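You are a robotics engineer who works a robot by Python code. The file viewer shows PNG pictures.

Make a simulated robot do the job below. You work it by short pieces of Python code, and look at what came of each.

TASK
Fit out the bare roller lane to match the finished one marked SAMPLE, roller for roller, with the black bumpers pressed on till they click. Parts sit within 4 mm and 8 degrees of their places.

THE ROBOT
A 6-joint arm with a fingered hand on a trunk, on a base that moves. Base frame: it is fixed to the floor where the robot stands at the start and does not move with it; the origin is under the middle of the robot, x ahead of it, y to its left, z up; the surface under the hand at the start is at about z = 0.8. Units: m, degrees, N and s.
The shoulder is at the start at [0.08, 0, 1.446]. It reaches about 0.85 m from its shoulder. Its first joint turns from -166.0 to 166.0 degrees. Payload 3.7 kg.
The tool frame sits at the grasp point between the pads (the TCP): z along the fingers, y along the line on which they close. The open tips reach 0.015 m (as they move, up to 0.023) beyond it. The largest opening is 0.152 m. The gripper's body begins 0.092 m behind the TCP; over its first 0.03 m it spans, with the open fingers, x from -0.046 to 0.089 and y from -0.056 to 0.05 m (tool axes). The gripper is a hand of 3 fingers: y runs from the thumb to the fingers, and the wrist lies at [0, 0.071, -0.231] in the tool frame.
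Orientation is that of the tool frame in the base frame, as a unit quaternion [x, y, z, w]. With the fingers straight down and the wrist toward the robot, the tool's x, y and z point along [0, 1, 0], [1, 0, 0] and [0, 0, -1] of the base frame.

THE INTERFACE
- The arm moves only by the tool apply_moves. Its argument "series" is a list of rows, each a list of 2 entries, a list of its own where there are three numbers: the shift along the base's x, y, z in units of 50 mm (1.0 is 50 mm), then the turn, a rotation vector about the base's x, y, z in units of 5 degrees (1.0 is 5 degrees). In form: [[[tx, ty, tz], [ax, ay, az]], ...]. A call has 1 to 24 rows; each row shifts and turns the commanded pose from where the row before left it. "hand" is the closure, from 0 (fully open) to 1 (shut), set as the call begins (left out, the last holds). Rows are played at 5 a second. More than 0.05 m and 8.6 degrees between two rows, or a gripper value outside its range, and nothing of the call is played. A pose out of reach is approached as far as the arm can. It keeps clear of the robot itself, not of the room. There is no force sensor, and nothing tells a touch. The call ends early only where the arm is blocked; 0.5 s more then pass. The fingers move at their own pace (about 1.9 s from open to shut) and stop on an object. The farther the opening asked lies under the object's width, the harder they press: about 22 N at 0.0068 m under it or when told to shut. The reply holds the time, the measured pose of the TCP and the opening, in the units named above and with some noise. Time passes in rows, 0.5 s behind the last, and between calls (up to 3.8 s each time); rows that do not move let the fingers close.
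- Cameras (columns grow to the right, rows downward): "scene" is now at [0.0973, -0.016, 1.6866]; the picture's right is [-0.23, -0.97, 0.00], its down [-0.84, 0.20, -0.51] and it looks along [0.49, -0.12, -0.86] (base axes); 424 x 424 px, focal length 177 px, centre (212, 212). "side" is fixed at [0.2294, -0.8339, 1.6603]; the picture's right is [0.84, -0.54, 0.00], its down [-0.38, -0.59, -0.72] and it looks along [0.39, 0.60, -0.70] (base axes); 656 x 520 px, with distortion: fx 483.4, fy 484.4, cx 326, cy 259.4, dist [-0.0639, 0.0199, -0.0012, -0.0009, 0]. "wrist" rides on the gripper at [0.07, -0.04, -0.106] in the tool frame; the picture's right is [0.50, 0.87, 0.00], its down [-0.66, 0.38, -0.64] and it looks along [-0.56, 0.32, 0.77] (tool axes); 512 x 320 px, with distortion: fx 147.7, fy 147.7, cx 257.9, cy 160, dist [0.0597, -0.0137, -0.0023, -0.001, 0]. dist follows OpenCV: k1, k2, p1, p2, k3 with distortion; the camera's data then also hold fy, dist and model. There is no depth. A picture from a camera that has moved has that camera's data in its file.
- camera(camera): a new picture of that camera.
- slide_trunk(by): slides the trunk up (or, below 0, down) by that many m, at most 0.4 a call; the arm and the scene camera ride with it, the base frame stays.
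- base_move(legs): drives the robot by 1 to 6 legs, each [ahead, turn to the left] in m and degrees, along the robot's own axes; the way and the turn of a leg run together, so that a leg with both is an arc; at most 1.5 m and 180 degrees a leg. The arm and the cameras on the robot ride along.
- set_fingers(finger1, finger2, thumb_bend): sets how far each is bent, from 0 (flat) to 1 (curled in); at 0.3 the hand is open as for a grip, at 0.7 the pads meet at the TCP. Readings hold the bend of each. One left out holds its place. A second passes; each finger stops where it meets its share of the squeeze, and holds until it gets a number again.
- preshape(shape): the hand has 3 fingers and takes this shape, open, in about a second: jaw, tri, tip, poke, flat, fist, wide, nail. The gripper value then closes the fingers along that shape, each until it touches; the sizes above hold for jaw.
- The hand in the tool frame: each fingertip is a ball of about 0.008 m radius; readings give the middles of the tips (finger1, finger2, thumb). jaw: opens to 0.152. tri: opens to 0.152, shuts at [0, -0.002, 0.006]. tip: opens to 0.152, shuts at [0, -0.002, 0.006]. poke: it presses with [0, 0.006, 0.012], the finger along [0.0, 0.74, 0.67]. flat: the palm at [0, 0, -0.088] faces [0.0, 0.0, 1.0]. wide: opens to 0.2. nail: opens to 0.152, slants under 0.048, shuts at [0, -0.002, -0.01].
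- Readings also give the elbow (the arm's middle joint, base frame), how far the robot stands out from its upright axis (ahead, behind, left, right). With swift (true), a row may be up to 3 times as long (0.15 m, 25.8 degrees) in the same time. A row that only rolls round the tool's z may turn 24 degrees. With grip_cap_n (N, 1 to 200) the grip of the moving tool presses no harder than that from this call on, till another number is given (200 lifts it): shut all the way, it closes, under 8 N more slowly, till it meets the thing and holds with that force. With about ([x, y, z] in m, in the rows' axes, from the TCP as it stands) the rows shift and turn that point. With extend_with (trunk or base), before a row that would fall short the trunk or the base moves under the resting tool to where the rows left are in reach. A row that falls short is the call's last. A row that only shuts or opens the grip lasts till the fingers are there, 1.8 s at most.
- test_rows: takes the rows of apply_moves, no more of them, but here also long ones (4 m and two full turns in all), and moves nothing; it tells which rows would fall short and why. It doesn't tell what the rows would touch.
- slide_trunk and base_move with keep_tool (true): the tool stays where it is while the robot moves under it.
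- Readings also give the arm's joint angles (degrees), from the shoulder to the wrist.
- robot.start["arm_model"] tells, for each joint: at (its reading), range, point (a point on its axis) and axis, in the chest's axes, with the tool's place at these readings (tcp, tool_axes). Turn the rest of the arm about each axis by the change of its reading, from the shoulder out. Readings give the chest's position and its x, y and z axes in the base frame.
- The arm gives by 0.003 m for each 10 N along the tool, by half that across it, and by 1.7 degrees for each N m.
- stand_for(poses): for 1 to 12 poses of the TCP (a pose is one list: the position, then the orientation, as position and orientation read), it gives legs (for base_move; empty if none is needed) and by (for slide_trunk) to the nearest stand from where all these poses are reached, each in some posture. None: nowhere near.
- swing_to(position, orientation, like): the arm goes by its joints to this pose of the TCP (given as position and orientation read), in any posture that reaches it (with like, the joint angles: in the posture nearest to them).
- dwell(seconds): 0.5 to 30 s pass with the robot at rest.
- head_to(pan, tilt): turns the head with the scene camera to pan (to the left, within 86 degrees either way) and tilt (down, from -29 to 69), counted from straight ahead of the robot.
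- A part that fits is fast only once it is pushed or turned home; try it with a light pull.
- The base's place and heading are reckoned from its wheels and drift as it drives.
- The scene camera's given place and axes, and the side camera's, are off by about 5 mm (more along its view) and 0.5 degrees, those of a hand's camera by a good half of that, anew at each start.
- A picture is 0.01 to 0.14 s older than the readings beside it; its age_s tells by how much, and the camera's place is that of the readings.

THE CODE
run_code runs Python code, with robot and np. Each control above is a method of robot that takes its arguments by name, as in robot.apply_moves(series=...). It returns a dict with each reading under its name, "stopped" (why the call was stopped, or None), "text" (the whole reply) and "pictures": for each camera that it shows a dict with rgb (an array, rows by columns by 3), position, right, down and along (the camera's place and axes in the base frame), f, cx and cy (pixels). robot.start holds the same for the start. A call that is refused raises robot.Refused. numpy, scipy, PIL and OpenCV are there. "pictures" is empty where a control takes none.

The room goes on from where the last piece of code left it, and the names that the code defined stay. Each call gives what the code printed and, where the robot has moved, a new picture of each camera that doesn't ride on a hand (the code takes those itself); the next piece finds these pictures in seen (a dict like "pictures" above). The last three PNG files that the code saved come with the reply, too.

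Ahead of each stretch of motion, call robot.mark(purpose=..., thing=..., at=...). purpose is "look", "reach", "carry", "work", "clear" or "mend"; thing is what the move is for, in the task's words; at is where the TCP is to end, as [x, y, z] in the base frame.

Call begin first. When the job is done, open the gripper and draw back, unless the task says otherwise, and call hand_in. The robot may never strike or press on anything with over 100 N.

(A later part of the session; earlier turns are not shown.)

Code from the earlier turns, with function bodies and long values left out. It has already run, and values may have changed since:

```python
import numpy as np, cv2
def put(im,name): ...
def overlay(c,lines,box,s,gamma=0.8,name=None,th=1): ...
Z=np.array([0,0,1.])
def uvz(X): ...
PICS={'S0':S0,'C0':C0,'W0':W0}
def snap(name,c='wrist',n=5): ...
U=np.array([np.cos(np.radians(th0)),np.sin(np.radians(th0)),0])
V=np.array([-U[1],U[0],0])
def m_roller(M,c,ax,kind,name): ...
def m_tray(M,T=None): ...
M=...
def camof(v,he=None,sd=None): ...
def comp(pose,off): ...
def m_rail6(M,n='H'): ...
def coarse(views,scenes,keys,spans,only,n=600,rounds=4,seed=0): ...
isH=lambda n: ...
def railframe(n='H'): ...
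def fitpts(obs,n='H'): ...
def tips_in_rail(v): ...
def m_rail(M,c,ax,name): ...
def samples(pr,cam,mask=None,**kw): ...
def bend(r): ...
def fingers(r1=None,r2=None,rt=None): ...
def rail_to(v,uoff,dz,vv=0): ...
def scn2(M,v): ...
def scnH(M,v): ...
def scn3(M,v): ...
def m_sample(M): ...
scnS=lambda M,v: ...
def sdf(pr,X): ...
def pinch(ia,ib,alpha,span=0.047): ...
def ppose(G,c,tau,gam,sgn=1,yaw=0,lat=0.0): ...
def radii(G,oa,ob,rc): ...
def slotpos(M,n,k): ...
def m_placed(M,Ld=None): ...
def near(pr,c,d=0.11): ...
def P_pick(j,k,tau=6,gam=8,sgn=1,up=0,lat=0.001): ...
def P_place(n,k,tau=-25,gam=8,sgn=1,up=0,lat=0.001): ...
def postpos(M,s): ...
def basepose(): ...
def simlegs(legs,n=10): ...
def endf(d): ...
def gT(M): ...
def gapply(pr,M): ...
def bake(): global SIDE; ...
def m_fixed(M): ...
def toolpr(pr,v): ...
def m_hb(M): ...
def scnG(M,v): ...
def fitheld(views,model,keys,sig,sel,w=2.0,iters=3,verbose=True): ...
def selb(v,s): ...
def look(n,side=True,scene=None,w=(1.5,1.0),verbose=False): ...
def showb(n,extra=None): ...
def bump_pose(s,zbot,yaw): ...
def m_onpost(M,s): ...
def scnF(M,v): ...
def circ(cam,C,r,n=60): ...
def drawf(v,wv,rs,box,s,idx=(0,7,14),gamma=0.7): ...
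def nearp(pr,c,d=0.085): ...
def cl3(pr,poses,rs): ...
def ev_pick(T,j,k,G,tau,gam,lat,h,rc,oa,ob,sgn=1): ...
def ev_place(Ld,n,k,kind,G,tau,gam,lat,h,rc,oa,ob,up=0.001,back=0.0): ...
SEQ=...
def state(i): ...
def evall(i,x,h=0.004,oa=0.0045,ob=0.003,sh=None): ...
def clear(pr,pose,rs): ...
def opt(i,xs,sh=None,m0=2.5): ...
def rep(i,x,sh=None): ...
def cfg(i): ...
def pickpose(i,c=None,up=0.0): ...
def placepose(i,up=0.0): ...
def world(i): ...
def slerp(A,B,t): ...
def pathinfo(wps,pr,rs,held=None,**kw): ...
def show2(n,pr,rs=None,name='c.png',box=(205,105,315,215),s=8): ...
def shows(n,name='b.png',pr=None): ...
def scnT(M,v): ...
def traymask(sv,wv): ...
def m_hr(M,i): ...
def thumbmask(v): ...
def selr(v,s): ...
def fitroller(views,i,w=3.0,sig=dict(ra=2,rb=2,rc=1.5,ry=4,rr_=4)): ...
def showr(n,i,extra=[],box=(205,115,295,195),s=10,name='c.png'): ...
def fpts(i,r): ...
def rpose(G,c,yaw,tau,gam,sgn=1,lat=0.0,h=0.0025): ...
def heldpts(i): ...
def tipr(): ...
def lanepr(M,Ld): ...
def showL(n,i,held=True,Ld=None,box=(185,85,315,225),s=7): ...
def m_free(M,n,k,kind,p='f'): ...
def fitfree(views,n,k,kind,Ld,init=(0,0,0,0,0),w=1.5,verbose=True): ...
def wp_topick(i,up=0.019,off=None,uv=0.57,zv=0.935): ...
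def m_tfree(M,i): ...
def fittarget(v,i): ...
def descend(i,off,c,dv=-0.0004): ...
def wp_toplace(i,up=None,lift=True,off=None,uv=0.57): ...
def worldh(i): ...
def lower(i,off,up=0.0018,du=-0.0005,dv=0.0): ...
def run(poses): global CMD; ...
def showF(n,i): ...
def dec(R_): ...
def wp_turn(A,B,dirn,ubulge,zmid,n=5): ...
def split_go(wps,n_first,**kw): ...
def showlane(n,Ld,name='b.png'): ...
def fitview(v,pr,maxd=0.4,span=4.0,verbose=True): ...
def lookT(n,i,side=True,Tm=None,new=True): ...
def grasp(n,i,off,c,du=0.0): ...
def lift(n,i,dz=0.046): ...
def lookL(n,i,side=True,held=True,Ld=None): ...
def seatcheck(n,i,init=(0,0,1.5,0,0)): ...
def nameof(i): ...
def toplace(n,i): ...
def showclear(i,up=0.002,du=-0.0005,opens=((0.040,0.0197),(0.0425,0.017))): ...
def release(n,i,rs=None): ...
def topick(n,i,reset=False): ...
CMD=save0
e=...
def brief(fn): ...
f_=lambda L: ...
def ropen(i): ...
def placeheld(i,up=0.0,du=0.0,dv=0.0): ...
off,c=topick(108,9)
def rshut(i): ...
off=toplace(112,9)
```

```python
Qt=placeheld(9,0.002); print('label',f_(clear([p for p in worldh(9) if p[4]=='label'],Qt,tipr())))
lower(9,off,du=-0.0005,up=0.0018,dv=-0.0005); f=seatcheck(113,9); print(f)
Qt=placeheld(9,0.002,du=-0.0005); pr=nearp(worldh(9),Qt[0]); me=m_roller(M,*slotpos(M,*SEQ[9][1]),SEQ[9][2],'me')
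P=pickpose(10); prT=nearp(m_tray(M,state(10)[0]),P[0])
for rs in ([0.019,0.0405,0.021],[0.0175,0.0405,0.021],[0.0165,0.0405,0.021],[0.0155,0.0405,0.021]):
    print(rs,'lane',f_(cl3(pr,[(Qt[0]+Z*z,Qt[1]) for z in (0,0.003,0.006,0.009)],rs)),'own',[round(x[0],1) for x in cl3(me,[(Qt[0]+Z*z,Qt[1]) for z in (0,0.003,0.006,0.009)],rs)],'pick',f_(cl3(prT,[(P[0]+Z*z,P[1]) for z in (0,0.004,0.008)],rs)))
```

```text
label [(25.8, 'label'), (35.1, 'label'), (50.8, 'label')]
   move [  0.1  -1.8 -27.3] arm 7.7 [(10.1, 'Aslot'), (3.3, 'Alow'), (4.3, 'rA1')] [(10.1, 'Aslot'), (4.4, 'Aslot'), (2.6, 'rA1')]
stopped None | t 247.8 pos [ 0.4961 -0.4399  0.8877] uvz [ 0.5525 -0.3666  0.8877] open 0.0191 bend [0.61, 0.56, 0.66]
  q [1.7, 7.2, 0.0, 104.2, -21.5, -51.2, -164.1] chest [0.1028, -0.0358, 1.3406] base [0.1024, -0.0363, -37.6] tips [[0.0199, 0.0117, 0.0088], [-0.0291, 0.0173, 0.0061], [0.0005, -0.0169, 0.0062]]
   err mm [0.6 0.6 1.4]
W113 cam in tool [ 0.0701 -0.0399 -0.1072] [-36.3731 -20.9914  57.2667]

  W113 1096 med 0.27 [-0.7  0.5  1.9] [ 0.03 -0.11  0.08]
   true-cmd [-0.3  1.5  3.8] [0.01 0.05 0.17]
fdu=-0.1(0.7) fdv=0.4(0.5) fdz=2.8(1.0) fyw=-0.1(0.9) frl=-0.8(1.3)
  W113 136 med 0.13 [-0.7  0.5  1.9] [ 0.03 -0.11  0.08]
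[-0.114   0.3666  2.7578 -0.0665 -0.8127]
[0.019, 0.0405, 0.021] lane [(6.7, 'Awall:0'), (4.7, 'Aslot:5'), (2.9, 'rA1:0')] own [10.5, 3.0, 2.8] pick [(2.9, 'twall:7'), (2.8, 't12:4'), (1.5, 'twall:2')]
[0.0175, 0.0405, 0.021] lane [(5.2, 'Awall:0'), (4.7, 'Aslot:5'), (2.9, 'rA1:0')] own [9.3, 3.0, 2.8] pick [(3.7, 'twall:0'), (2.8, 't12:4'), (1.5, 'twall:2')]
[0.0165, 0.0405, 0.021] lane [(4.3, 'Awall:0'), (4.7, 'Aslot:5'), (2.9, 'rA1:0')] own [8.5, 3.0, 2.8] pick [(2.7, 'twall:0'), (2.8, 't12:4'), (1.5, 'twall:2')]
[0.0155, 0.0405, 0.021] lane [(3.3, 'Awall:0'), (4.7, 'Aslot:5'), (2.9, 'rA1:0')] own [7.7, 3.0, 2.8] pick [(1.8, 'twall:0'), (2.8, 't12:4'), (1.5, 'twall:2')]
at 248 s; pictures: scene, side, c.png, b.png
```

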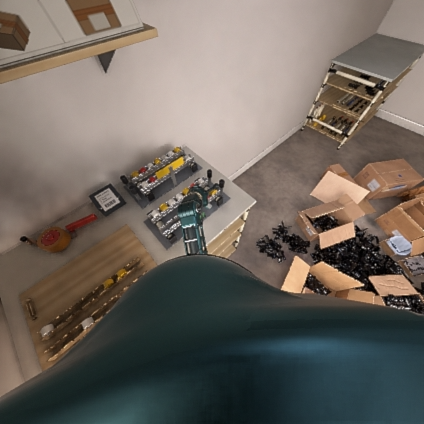

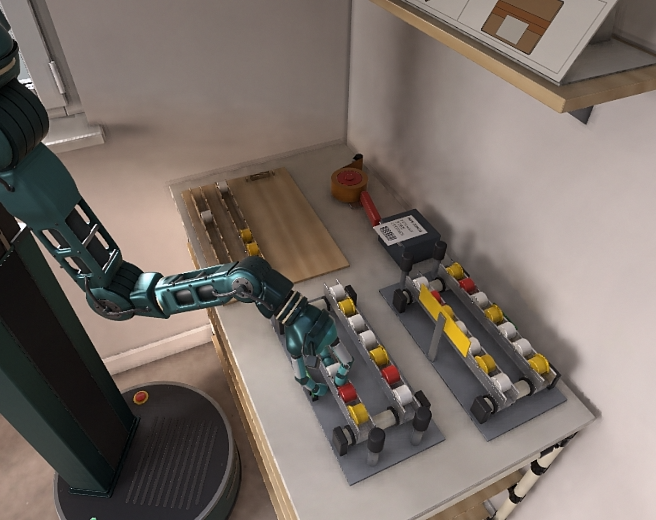

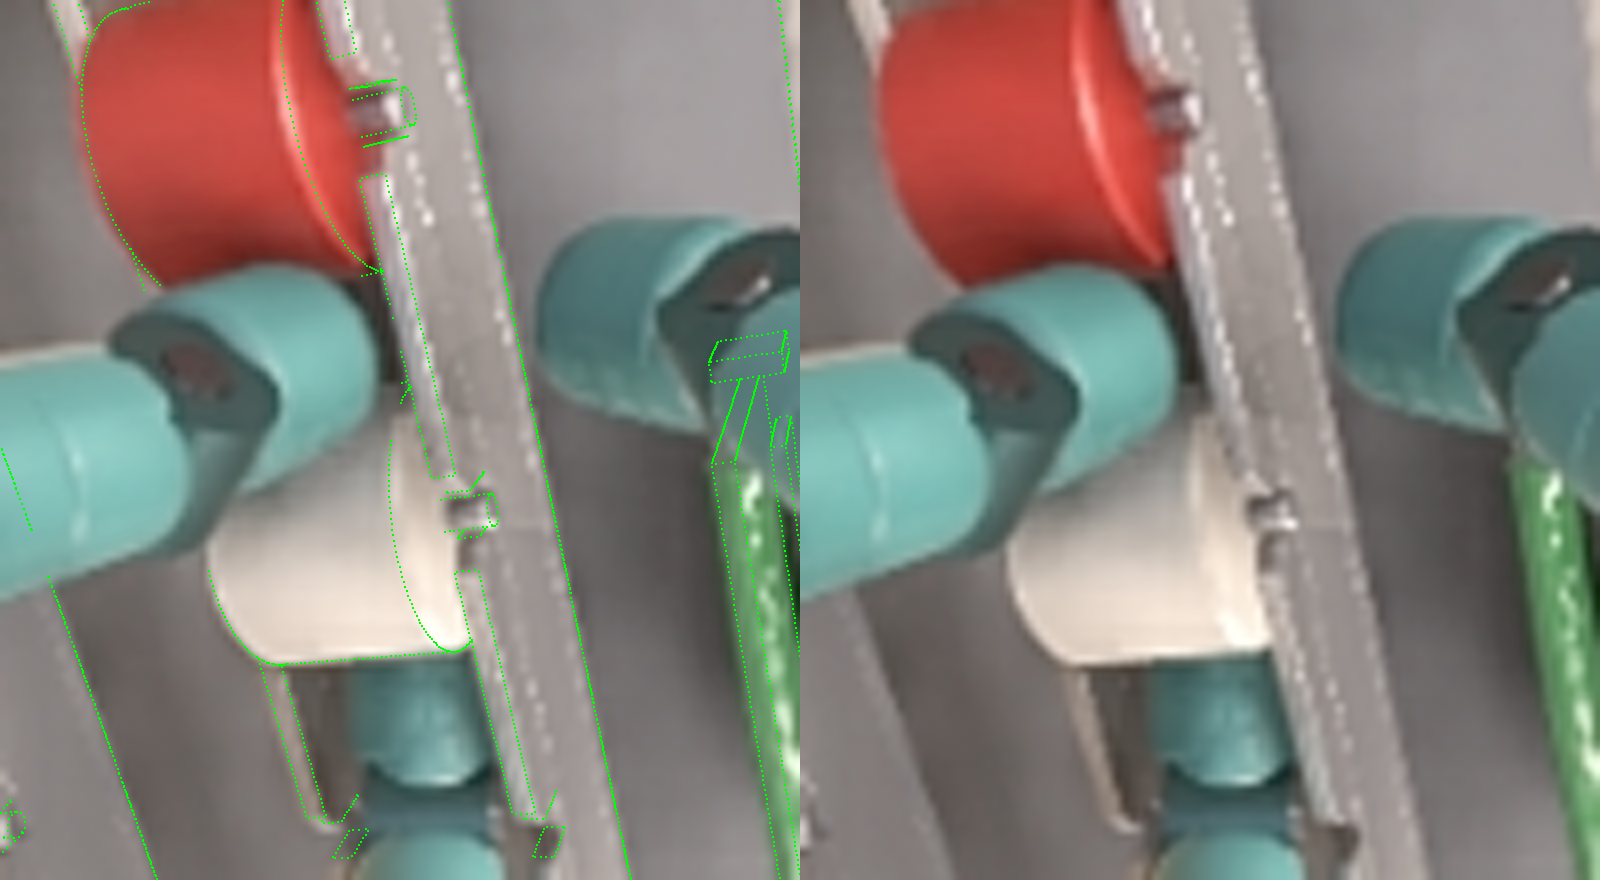

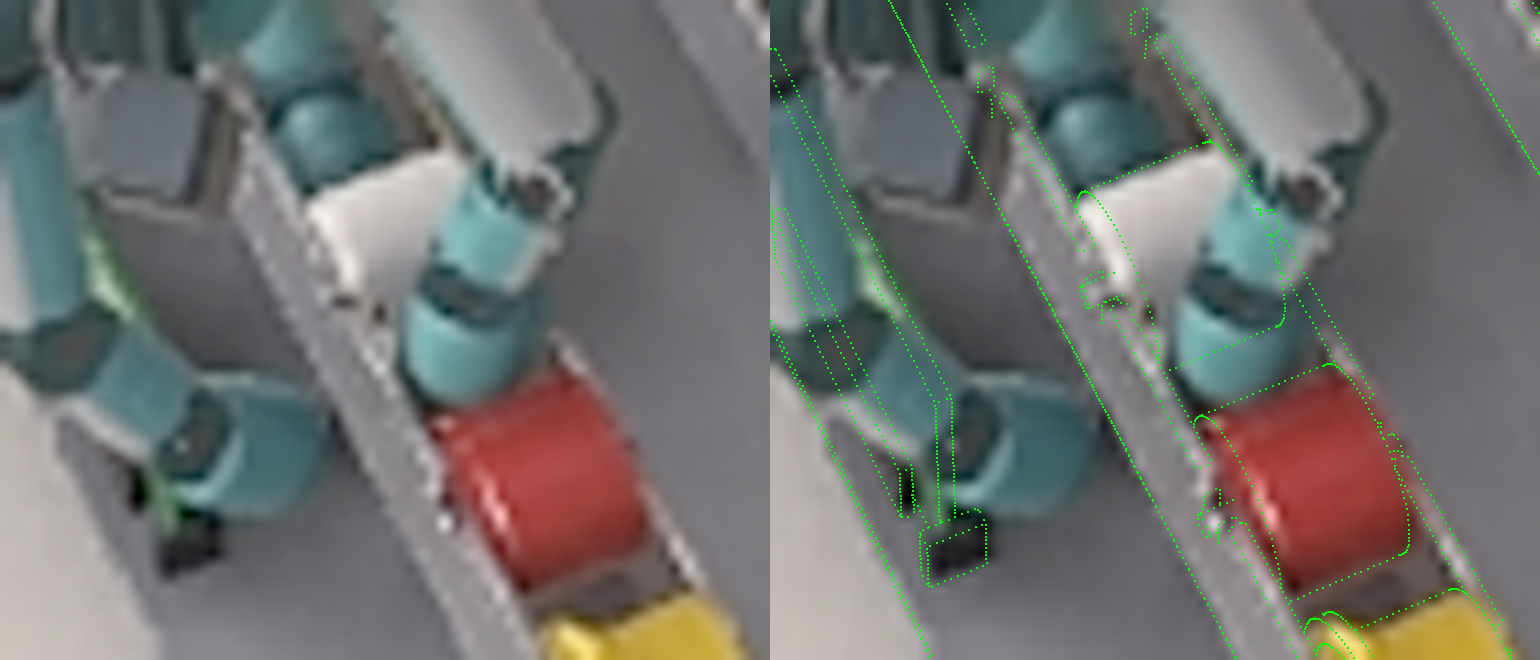

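```python
release(114,9,rs=(0.0157,0.0398,0.0190)); print(np.round(np.array(tipr())*1e3,1))
```

```text
stopped None | t 249.2 pos [ 0.496  -0.4404  0.8877] uvz [ 0.5525 -0.3671  0.8877] open 0.0131 bend [0.66, 0.53, 0.66]
  q [1.7, 7.2, 0.0, 104.2, -21.5, -51.1, -164.1] chest [0.1027, -0.0362, 1.3406] base [0.1024, -0.0363, -37.6] tips [[0.0139, 0.0073, 0.0061], [-0.0342, 0.0207, 0.0058], [-0.0004, -0.0174, 0.0064]]
W114 cam in tool [ 0.07   -0.0399 -0.1073] [-36.3402 -20.9941  57.2764]

  W114 1061 med 0.27 [-0.7  0.5  1.9] [ 0.04 -0.14  0.08]
   true-cmd [-0.3  1.   3.9] [0.01 0.02 0.16]
fdu=1.4(0.7) fdv=0.8(0.5) fdz=-1.6(1.0) fyw=-1.4(1.0) frl=0.1(1.3)
  W114 140 med 0.15 [-0.7  0.5  1.9] [ 0.04 -0.14  0.08]
   own clearance [8.4 1.9 1.2]
[15.7 40.  17.4]
at 249 s; pictures: scene, side, a.png, b.png
```

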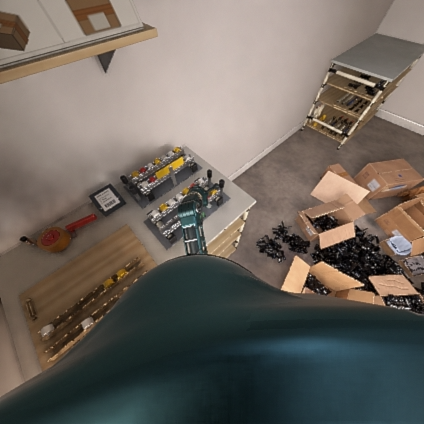

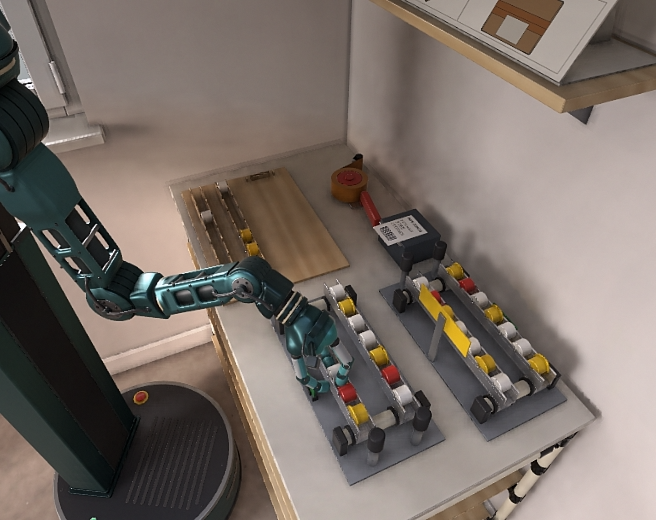

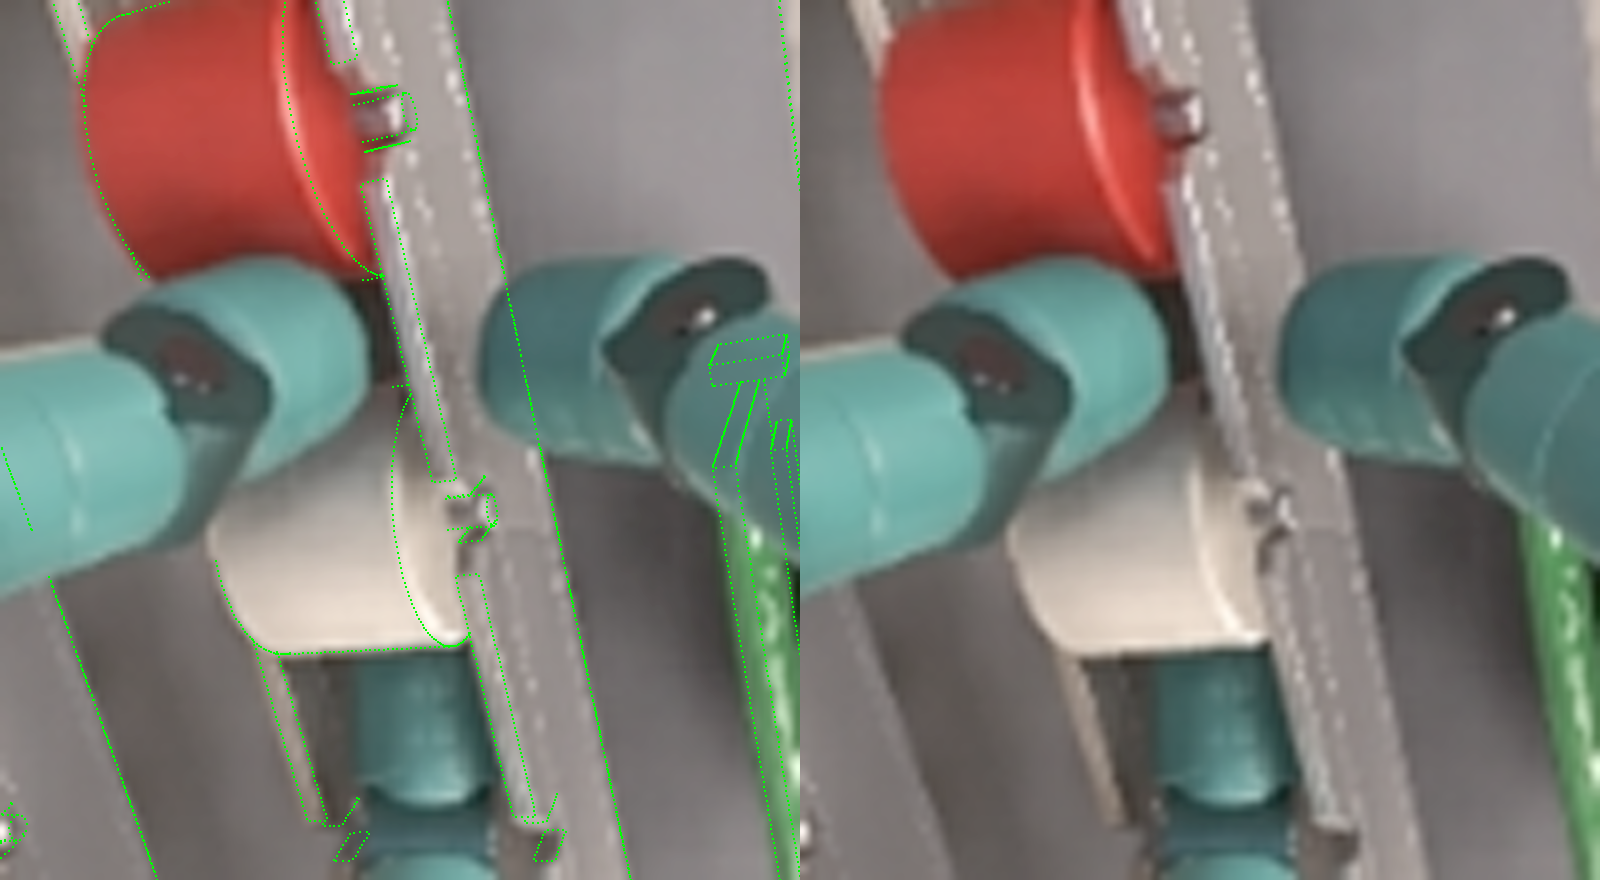

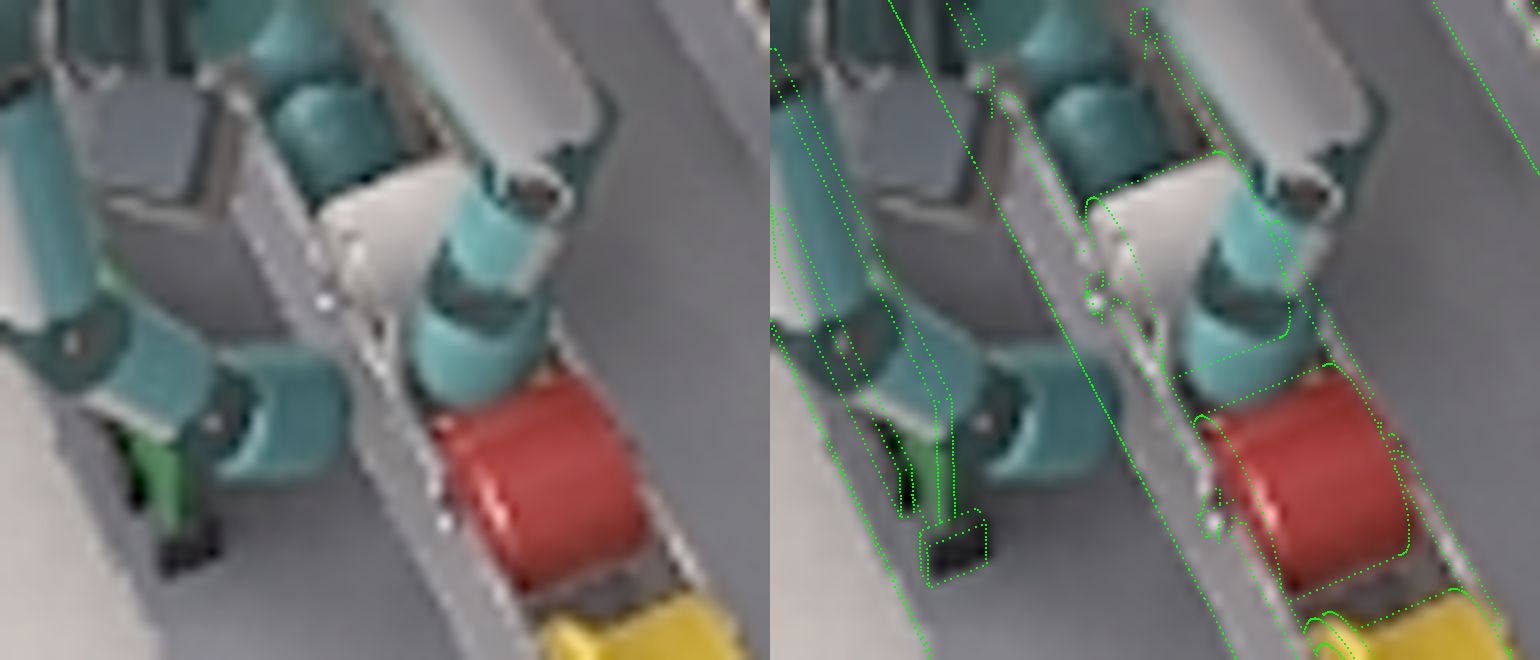

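```python
off,c=topick(115,10)
```

```text
arm [7, 6, 8, 13, 13, 13, 13, 13, 13, 14, 14, 14, 14, 14]
   clear [1, 16, 33, 36, 32, 28, 26, 37, 58, 49, 33, 18, 7, 4]
   rows 14 q4 min 105 q6 min -99 max -52 q7 -166..-107 maxstep 8 elbow z 1.00
stopped None | t 252.4 pos [ 0.5424 -0.0033  0.8566] uvz [0.5376 0.0722 0.8566] open 0.0164 bend [0.66, 0.53, 0.63]
  q [-62.7, 7.9, 0.0, 105.6, -42.5, -96.2, -106.9] chest [0.1026, -0.0361, 1.3407] base [0.1024, -0.0363, -37.6] tips [[0.0139, 0.0073, 0.0061], [-0.0355, 0.0201, 0.006], [0.0004, -0.0199, 0.0057]]
   err mm [0.8 1.4 0.9] deg [ 0.21 -0.1   0.33]
W115 cam in tool [ 0.0704 -0.0383 -0.1079] [-36.2383 -20.9241  57.4496]

  W115 643 med 0.28 [0.8 0.1 0.3] [-0.03 -0.13  0.09]
   true-cmd [0.8 2.  2. ] [ 0.17 -0.22  0.41]
   true-wanted [ 1.8  3.6 18. ] [ 0.17 -0.22  0.41]
fdu=0.4(0.2) fdv=0.1(0.2) fyw=-0.3(0.7)
  W115 207 med 0.27 [0.8 0.1 0.3] [-0.03 -0.13  0.09]
   open radii [15.7 40.8 19.9] clear [(1.5, 'twall:0'), (2.5, 't12:4'), (1.3, 't11:0')]
at 252 s; pictures: scene, side, c.png, b.png
```

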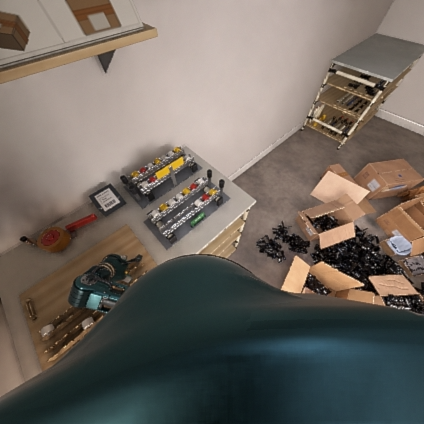

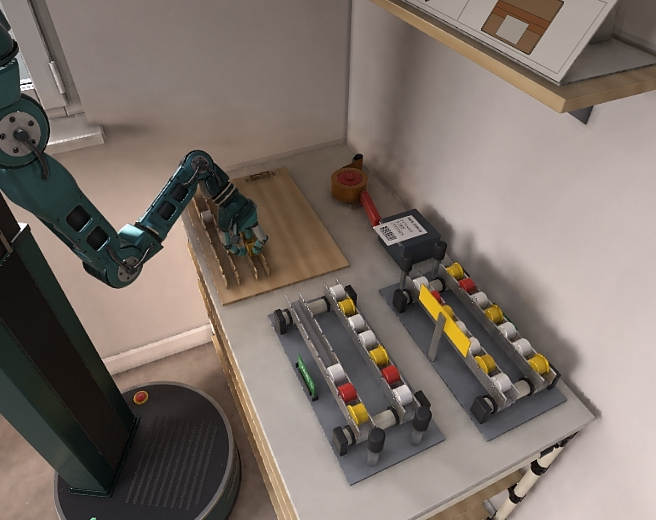

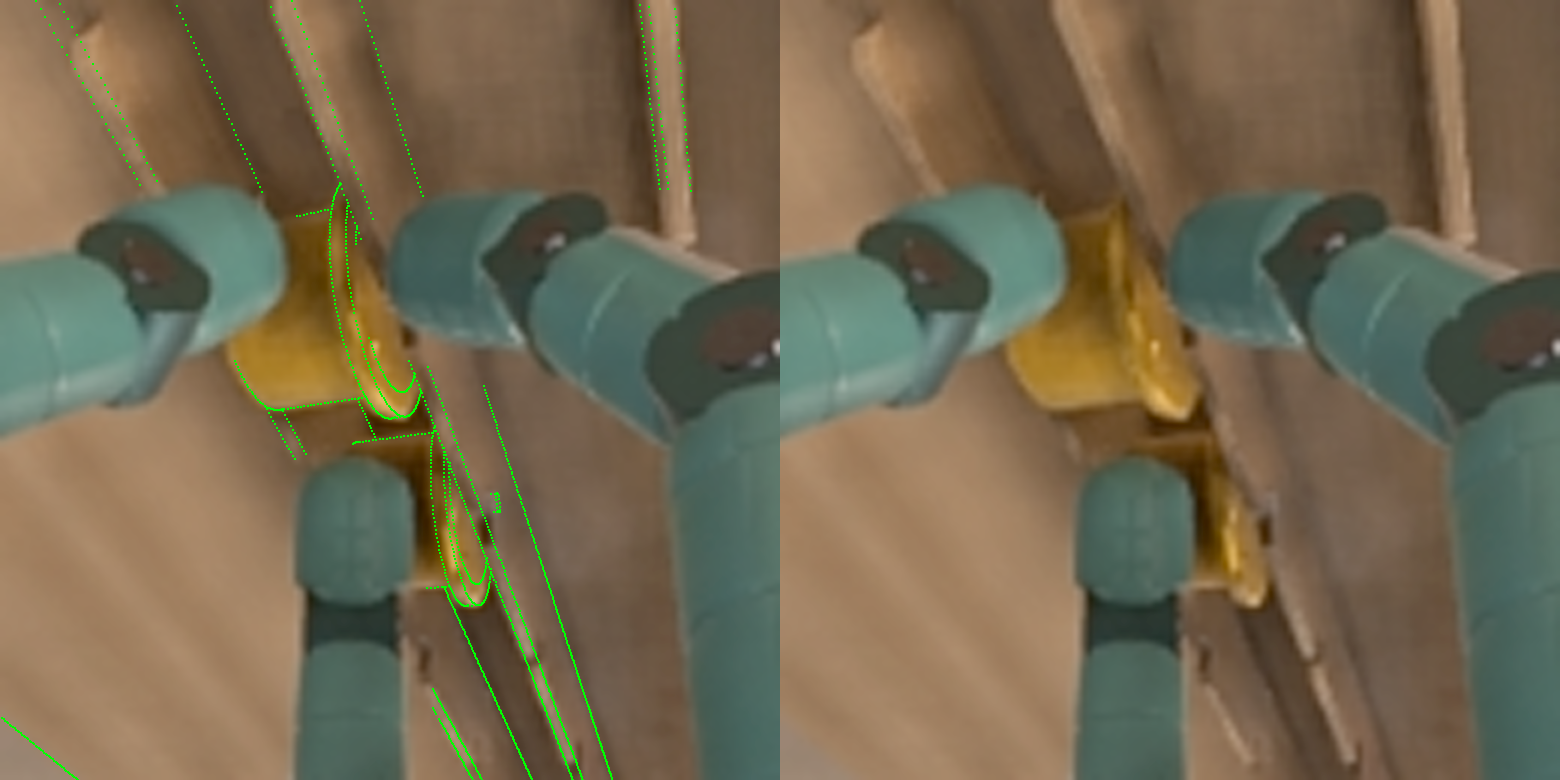

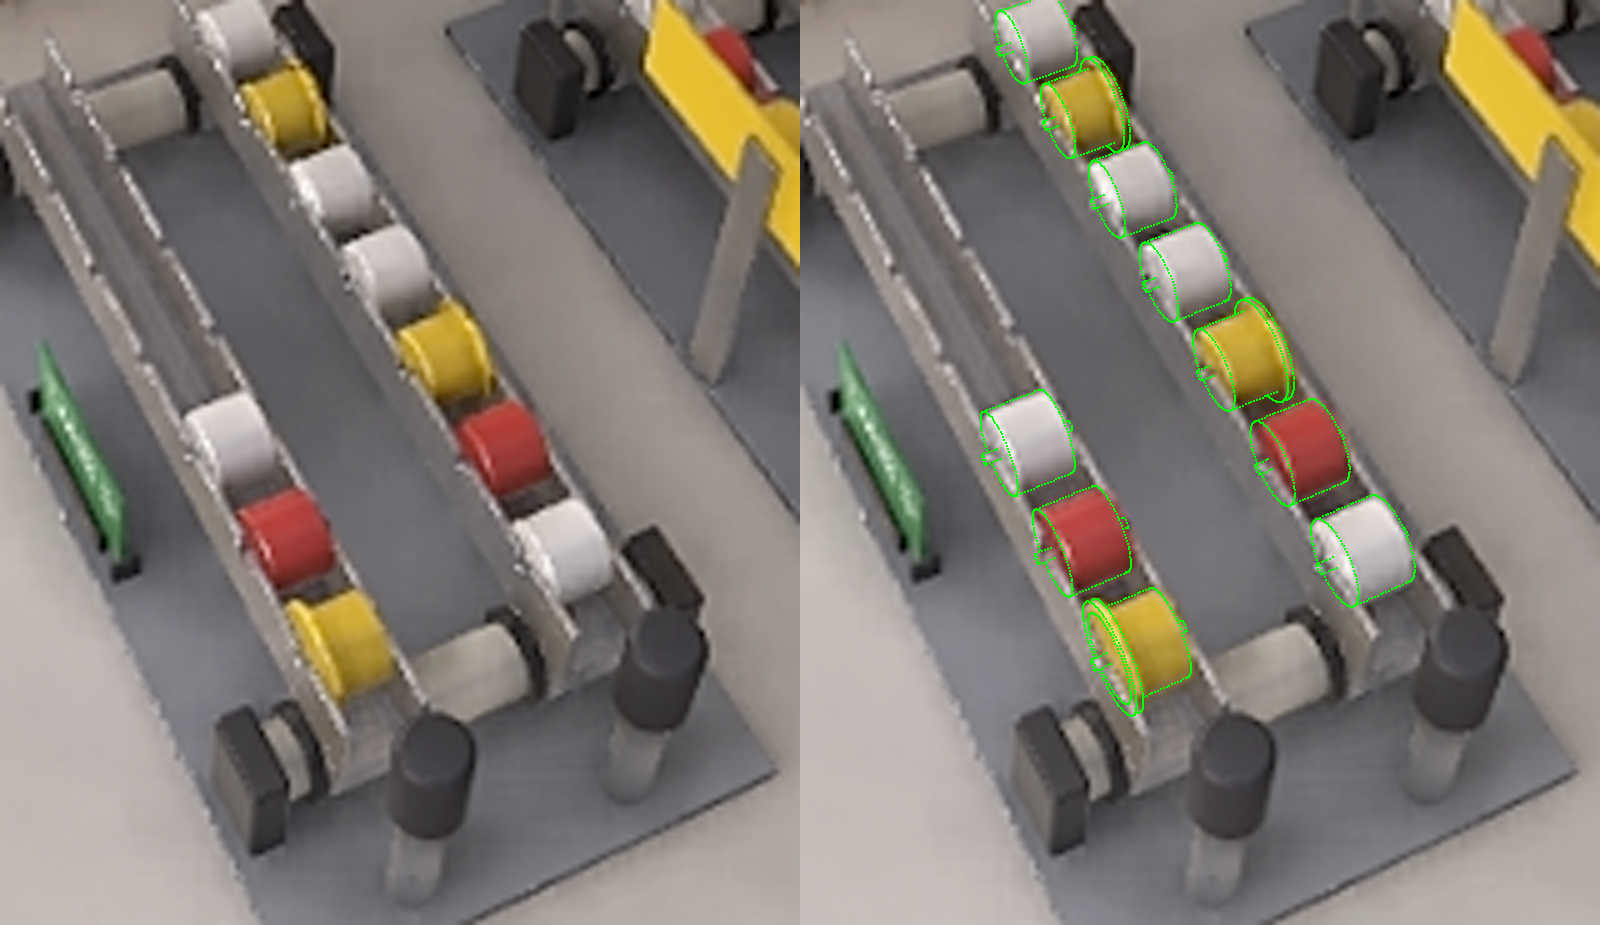

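```python
grasp(116,10,off,c-V*0.0003)
```

```text
rows 3 q4 min 103 q6 min -96 max -94 q7 -107..-105 maxstep 1 elbow z 1.01
stopped None | t 253.3 pos [ 0.5408 -0.0077  0.8394] uvz [0.5366 0.0676 0.8394] open 0.0164 bend [0.66, 0.53, 0.63]
  q [-62.2, 6.8, 0.0, 103.0, -42.2, -93.6, -104.3] chest [0.1028, -0.0359, 1.3406] base [0.1024, -0.0363, -37.6] tips [[0.0139, 0.0073, 0.0061], [-0.0355, 0.0201, 0.006], [0.0004, -0.0199, 0.0057]]
   err mm [1.2 0.3 1.7] deg [ 0.28 -0.26  0.04]
W116 cam in tool [ 0.0703 -0.0389 -0.1058] [-36.3812 -20.8841  57.2508]

  W116 539 med 0.28 [ 0.2 -0.9  0.1] [ 0.01 -0.09  0.12]
   true-cmd [ 0.8 -0.1  1.7] [ 0.34 -0.35  0.29]
   true-wanted [ 0.5 -2.  -0.3] [ 0.17 -0.13 -0.12]
   vs roller [ 0.  -1.9 -0.3]
Traceback (most recent call last):
  File "code180", line 1, in <module>
    grasp(116,10,off,c-V*0.0003)
    ~~~~~^^^^^^^^^^^^^^^^^^^^^^^
AssertionError
at 253 s; pictures: scene, side
```

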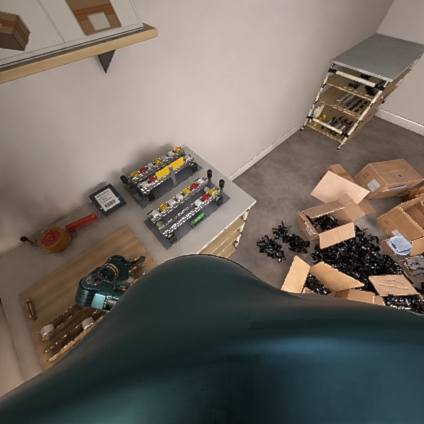

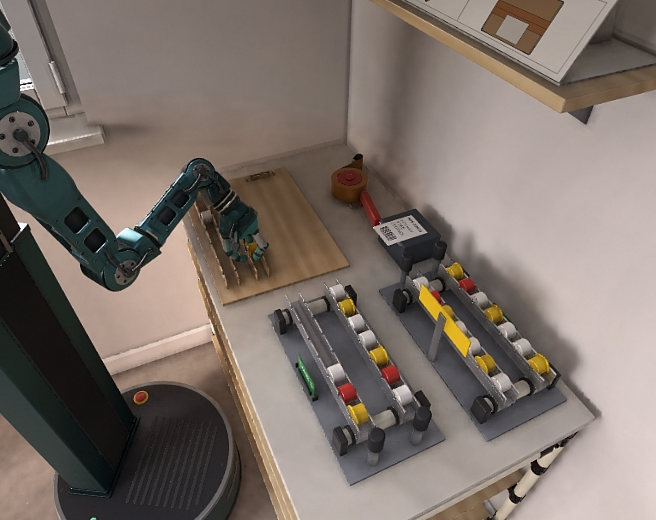

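```python
def pinch(n,i):
    fingers(*rshut(i)); print('   radii',np.round(np.array(tipr())*1e3,1))
    snap('W%d'%(n+1)); snap('S%d'%(n+1),'side',5)
    put(np.hstack([overlay(PICS['W%d'%k],[],(195,112,295,215),7,0.75) if False else cv2.resize(PICS['W%d'%k]['rgb'][112:215,195:295],None,fx=7,fy=7,interpolation=cv2.INTER_CUBIC) for k in (n,n+1)]),'c.png')
run([(CMD[0]+V*0.0017,CMD[1])])
o2=lookT(117,10); e=uvz(camof('W117')['hand'][0]-pickpose(10,c)[0])*1e3; print('vs roller',e.round(1))
assert np.abs(e[:2]).max()<1.6 and -1.8<e[2]<1.5
pinch(117,10)
```

```text
stopped None | t 253.8 pos [ 0.541  -0.0047  0.8377] uvz [0.5364 0.0706 0.8377] open 0.0164 bend [0.66, 0.53, 0.63]
  q [-62.5, 6.9, 0.0, 102.9, -42.3, -93.6, -104.1] chest [0.1028, -0.0359, 1.3406] base [0.1024, -0.0363, -37.6] tips [[0.0139, 0.0073, 0.0061], [-0.0355, 0.0201, 0.006], [0.0004, -0.0199, 0.0057]]
   err mm [1.  1.6 0. ]
W117 cam in tool [ 0.0709 -0.0408 -0.1073] [-36.4113 -20.6734  57.4469]

  W117 535 med 0.36 [0.5 0.8 1.1] [ 0.   -0.06  0.16]
   true-cmd [1.  1.9 1.7] [ 0.32 -0.43  0.27]
Traceback (most recent call last):
  File "code181", line 6, in <module>
    o2=lookT(117,10); e=uvz(camof('W117')['hand'][0]-pickpose(10,c)[0])*1e3; print('vs roller',e.round(1))
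TypeError: pinch() takes 2 positional arguments but 3 were given
at 254 s; pictures: scene, side
```

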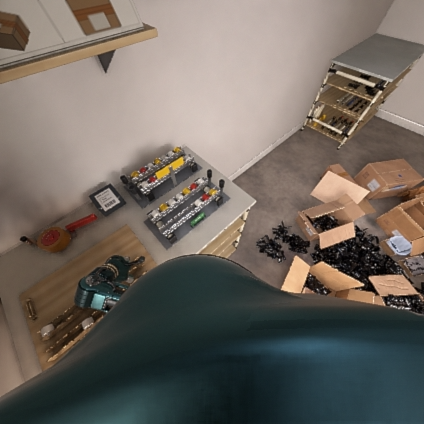

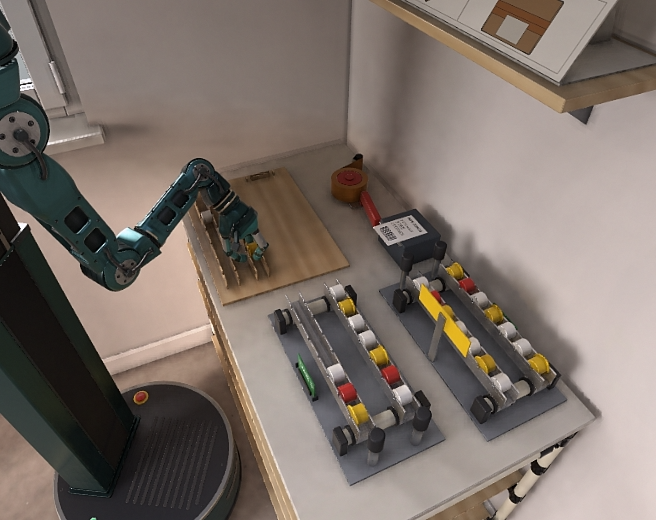

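```python
closeon=pinch
import linecache,gc,types,re
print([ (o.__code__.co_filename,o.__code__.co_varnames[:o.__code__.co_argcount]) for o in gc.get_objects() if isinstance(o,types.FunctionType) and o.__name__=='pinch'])
for k,v in linecache.cache.items():
    if str(k).startswith('code') and len(v)>2:
        s=''.join(v[2])
        for m_ in re.finditer(r'def pinch\(',s):
            print('-----',k); print(s[m_.start():m_.start()+1500])
brief(cfg)
```

```text
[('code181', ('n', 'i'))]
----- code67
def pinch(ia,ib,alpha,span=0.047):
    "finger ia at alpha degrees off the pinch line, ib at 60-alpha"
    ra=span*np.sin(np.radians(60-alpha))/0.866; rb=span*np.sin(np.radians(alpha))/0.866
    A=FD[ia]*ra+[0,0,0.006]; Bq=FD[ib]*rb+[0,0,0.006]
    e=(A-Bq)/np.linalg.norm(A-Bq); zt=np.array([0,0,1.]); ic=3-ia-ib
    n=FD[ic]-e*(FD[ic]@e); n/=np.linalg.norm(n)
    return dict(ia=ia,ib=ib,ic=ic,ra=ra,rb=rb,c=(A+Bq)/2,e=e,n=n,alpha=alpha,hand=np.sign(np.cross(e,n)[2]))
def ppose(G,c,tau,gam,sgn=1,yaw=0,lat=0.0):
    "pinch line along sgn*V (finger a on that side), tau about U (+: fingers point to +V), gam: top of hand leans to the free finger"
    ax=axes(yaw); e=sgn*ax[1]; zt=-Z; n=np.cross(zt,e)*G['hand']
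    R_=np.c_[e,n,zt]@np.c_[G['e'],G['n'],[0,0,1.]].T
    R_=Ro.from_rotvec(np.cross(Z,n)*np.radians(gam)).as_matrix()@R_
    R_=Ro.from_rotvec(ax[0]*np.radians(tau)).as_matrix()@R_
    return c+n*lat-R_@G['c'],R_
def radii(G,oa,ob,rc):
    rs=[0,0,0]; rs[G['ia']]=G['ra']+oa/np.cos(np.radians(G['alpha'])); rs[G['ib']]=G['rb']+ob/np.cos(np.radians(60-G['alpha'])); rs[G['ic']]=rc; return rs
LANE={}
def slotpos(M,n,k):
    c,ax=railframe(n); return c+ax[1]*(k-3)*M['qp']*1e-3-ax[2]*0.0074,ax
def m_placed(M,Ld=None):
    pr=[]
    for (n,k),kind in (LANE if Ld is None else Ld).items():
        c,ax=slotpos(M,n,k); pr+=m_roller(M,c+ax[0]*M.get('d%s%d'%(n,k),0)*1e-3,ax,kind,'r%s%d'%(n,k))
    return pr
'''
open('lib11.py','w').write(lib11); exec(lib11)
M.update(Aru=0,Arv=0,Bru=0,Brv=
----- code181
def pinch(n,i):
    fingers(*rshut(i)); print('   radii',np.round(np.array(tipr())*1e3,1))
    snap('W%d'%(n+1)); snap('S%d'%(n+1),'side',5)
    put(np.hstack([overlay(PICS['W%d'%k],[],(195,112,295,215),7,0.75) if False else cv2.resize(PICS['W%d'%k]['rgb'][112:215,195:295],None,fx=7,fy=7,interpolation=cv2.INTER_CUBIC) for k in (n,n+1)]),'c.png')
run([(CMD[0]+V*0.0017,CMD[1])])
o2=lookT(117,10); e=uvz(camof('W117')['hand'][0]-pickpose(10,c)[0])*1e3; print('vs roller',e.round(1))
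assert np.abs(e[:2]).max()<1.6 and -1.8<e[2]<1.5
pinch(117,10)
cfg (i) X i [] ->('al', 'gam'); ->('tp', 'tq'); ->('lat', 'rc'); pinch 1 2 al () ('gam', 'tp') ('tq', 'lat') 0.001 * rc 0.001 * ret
at 254 s; pictures: none, as the robot has not moved
```

```python
s=''.join(linecache.cache['code67'][2]); a=s.index('def pinch('); exec(s[a:s.index('def ppose(',a)])
assert abs(cfg(7)[0]['ra']-0.03178993)<1e-7
e=uvz(camof('W117')['hand'][0]-pickpose(10,c)[0])*1e3; print('vs roller',e.round(1))
assert np.abs(e[:2]).max()<1.8 and -1.8<e[2]<1.5
closeon(117,10)
```

```text
vs roller [ 0.2  1.5 -0.3]
stopped None | t 255.0 pos [ 0.5412 -0.0046  0.8382] uvz [0.5366 0.0708 0.8382] open 0.0124 bend [0.66, 0.56, 0.67]
  q [-62.6, 7.2, 0.0, 102.5, -42.5, -94.0, -104.4] chest [0.1027, -0.036, 1.3407] base [0.1024, -0.0363, -37.6] tips [[0.0139, 0.0073, 0.0061], [-0.0297, 0.0167, 0.0068], [-0.0004, -0.0156, 0.0068]]
   radii [15.7 34.1 15.6]
W118 cam in tool [ 0.0708 -0.0398 -0.1082] [-36.3923 -20.8398  57.5602]
at 255 s; pictures: scene, side, c.png
```

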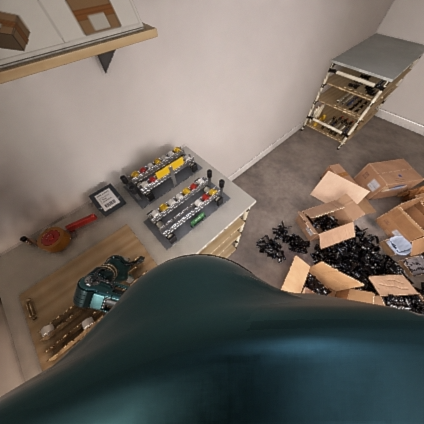

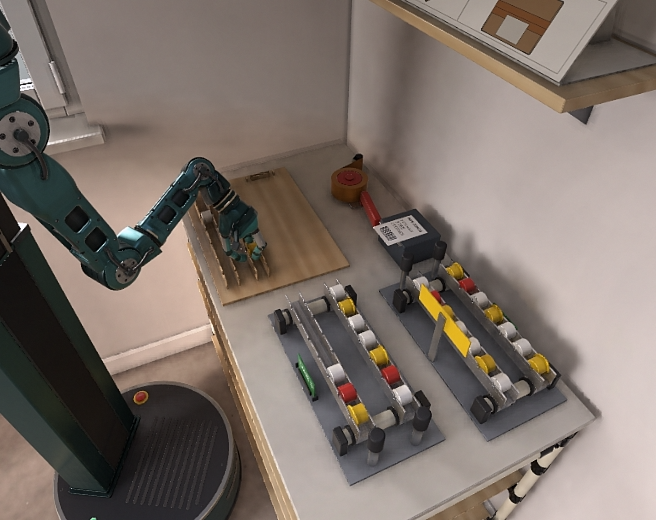

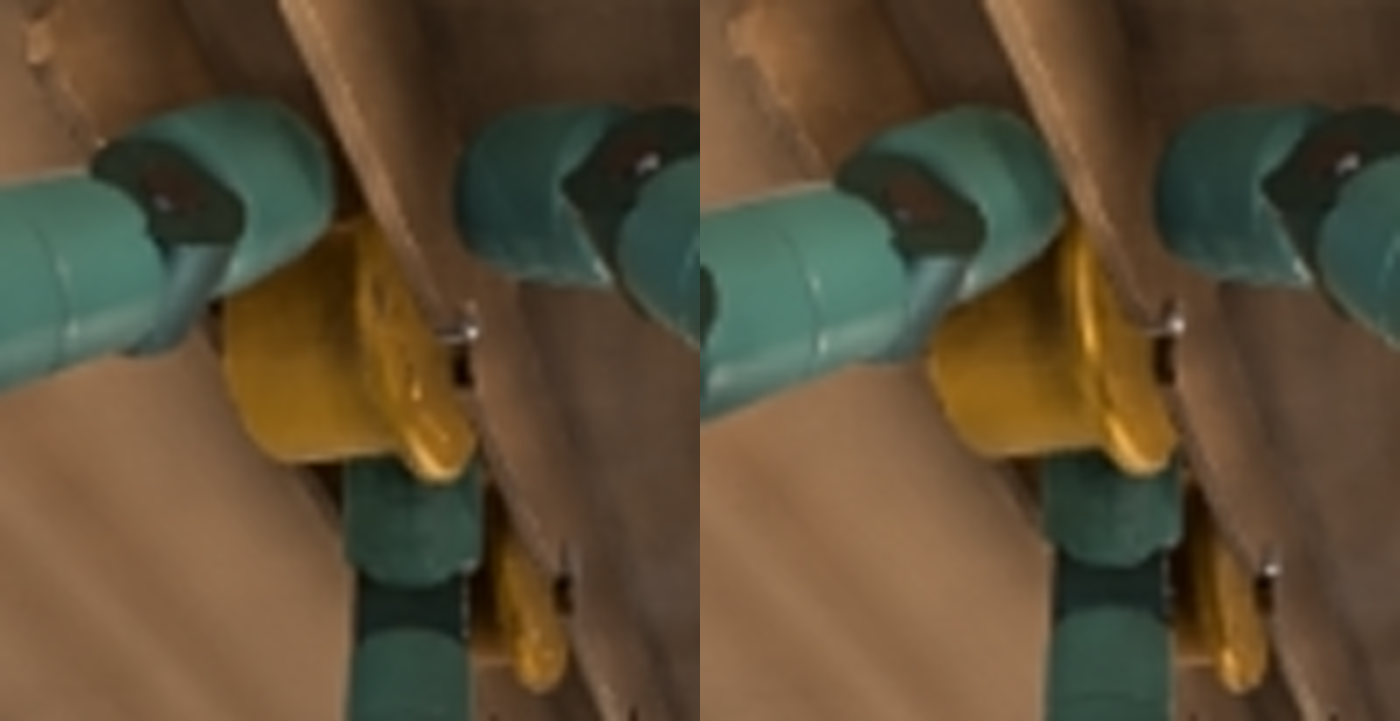

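```python
lift(119,10); showclear(10,opens=((0.040,0.0215),(0.041,0.020)))
```

```text
rows 4 q4 min 103 q6 min -101 max -94 q7 -111..-105 maxstep 4 elbow z 1.01
stopped None | t 256.2 pos [ 0.5393 -0.0054  0.8844] uvz [0.5348 0.0697 0.8844] open 0.0125 bend [0.66, 0.56, 0.67]
  q [-62.6, 9.3, 0.0, 110.2, -43.4, -101.1, -111.1] chest [0.1028, -0.0359, 1.3406] base [0.1024, -0.0363, -37.6] tips [[0.0139, 0.0073, 0.0061], [-0.0297, 0.0167, 0.0068], [-0.0004, -0.0156, 0.0068]]
   err mm [-0.6  0.7  0.7] deg [-0.03 -0.14  0.13]
W119 cam in tool [ 0.0708 -0.0407 -0.1083] [-36.4398 -20.8018  57.4718]
ra=-1.0(0.1) rb=-1.3(0.3) rc=-0.7(0.3) ry=1.3(0.2) rr_=0.7(0.2) n [416] med 0.41
   radii [15.7 34.1 15.6]
shut [(1.8, 'Awall'), (2.5, 'Awall'), (5.7, 'rA2')] arm 13.4
open 0.04 0.0215 [(1.8, 'Awall'), (1.3, 'Aslot'), (3.3, 'rA2')] own [5.9, 3.3, 2.6]
open 0.041 0.02 [(1.8, 'Awall'), (0.8, 'Awall'), (3.8, 'rA2')] own [5.9, 4.2, 1.5]
at 256 s; pictures: scene, side, a.png
```

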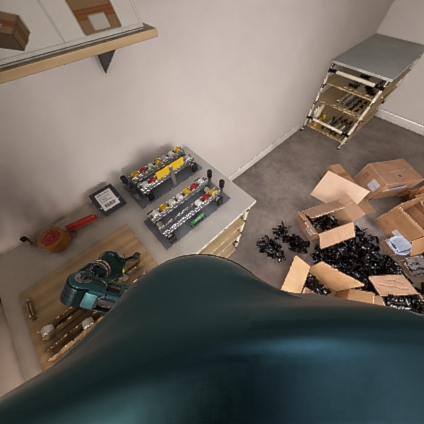

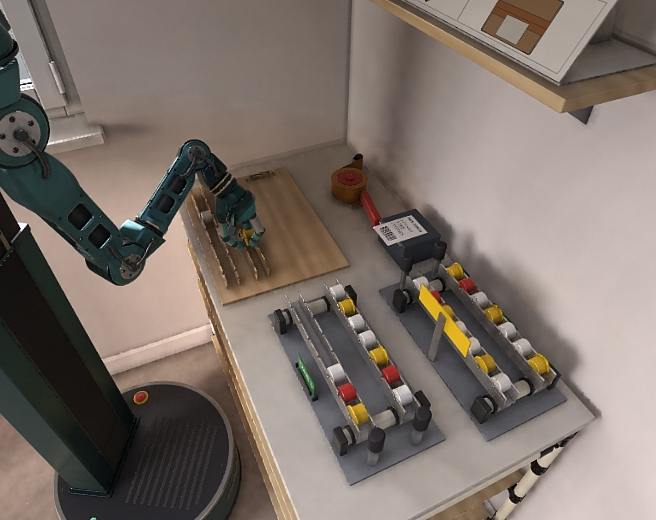

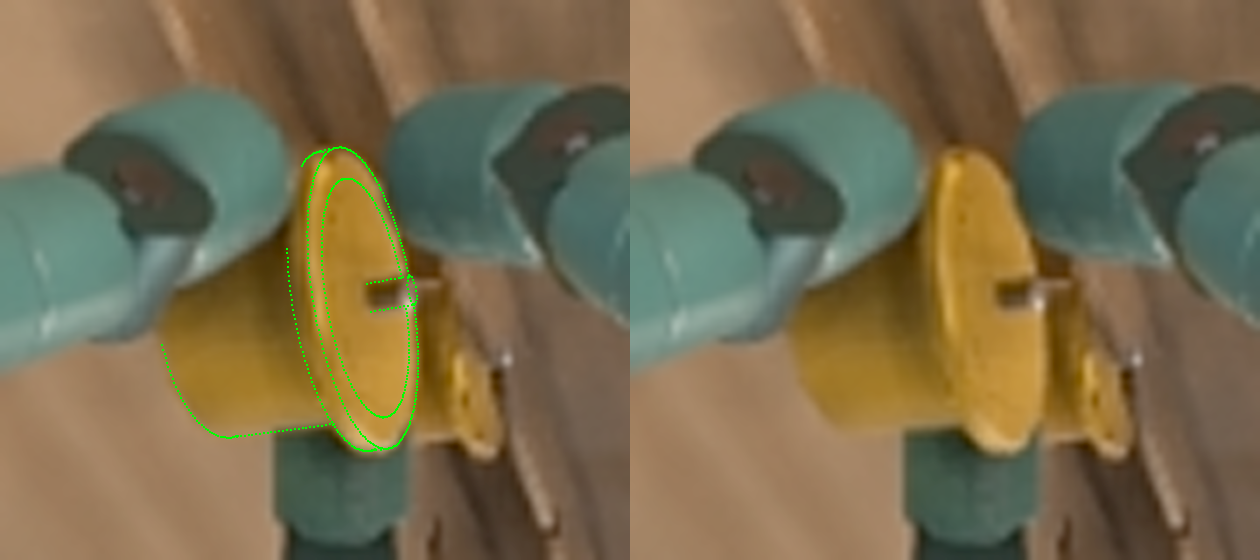

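```python
off=toplace(120,10); showclear(10,opens=((0.040,0.0215),(0.041,0.020)))
```

```text
arm [13, 12, 14, 14, 14, 13, 13, 13, 14, 12, 12, 13]
   clear [29, 55, 64, 68, 36, 26, 28, 30, 27, 20, 10, 4]
   rows 12 q4 min 112 q6 min -103 max -65 q7 -160..-115 maxstep 8 elbow z 1.00
stopped None | t 258.9 pos [ 0.5058 -0.392   0.9216] uvz [ 0.5554 -0.3178  0.9216] open 0.0125 bend [0.66, 0.56, 0.67]
  q [-7.2, 7.7, 0.0, 112.4, -29.2, -65.1, -159.4] chest [0.1025, -0.0358, 1.3406] base [0.1024, -0.0363, -37.6] tips [[0.0139, 0.0073, 0.0061], [-0.0297, 0.0167, 0.0068], [-0.0004, -0.0156, 0.0068]]
   err mm [1.9 1.  3. ] deg [ 0.3  -0.13  0.22]
W120 cam in tool [ 0.0709 -0.0395 -0.1063] [-36.3254 -20.867   57.2839]
ra=-0.8(0.1) rb=-1.5(0.2) rc=-0.4(0.2) ry=1.3(0.2) rr_=1.0(0.2) n [410] med 0.37

  W120 1109 med 0.29 [-0.3  0.8  1.2] [ 0.02 -0.07  0.11]
   true-cmd [0.9 1.8 4.3] [ 0.33 -0.15  0.44]
   roller-seat [-0.2  1.7 35.7] yaw 0.2 roll 0.1
shut [(1.9, 'Awall'), (2.6, 'Awall'), (5.5, 'Awall')] arm 13.4
open 0.04 0.0215 [(1.9, 'Awall'), (1.5, 'Aslot'), (3.2, 'rA2')] own [5.9, 3.3, 2.5]
open 0.041 0.02 [(1.9, 'Awall'), (1.0, 'Awall'), (3.7, 'rA2')] own [5.9, 4.2, 1.3]
at 259 s; pictures: scene, side, c.png, b.png
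```

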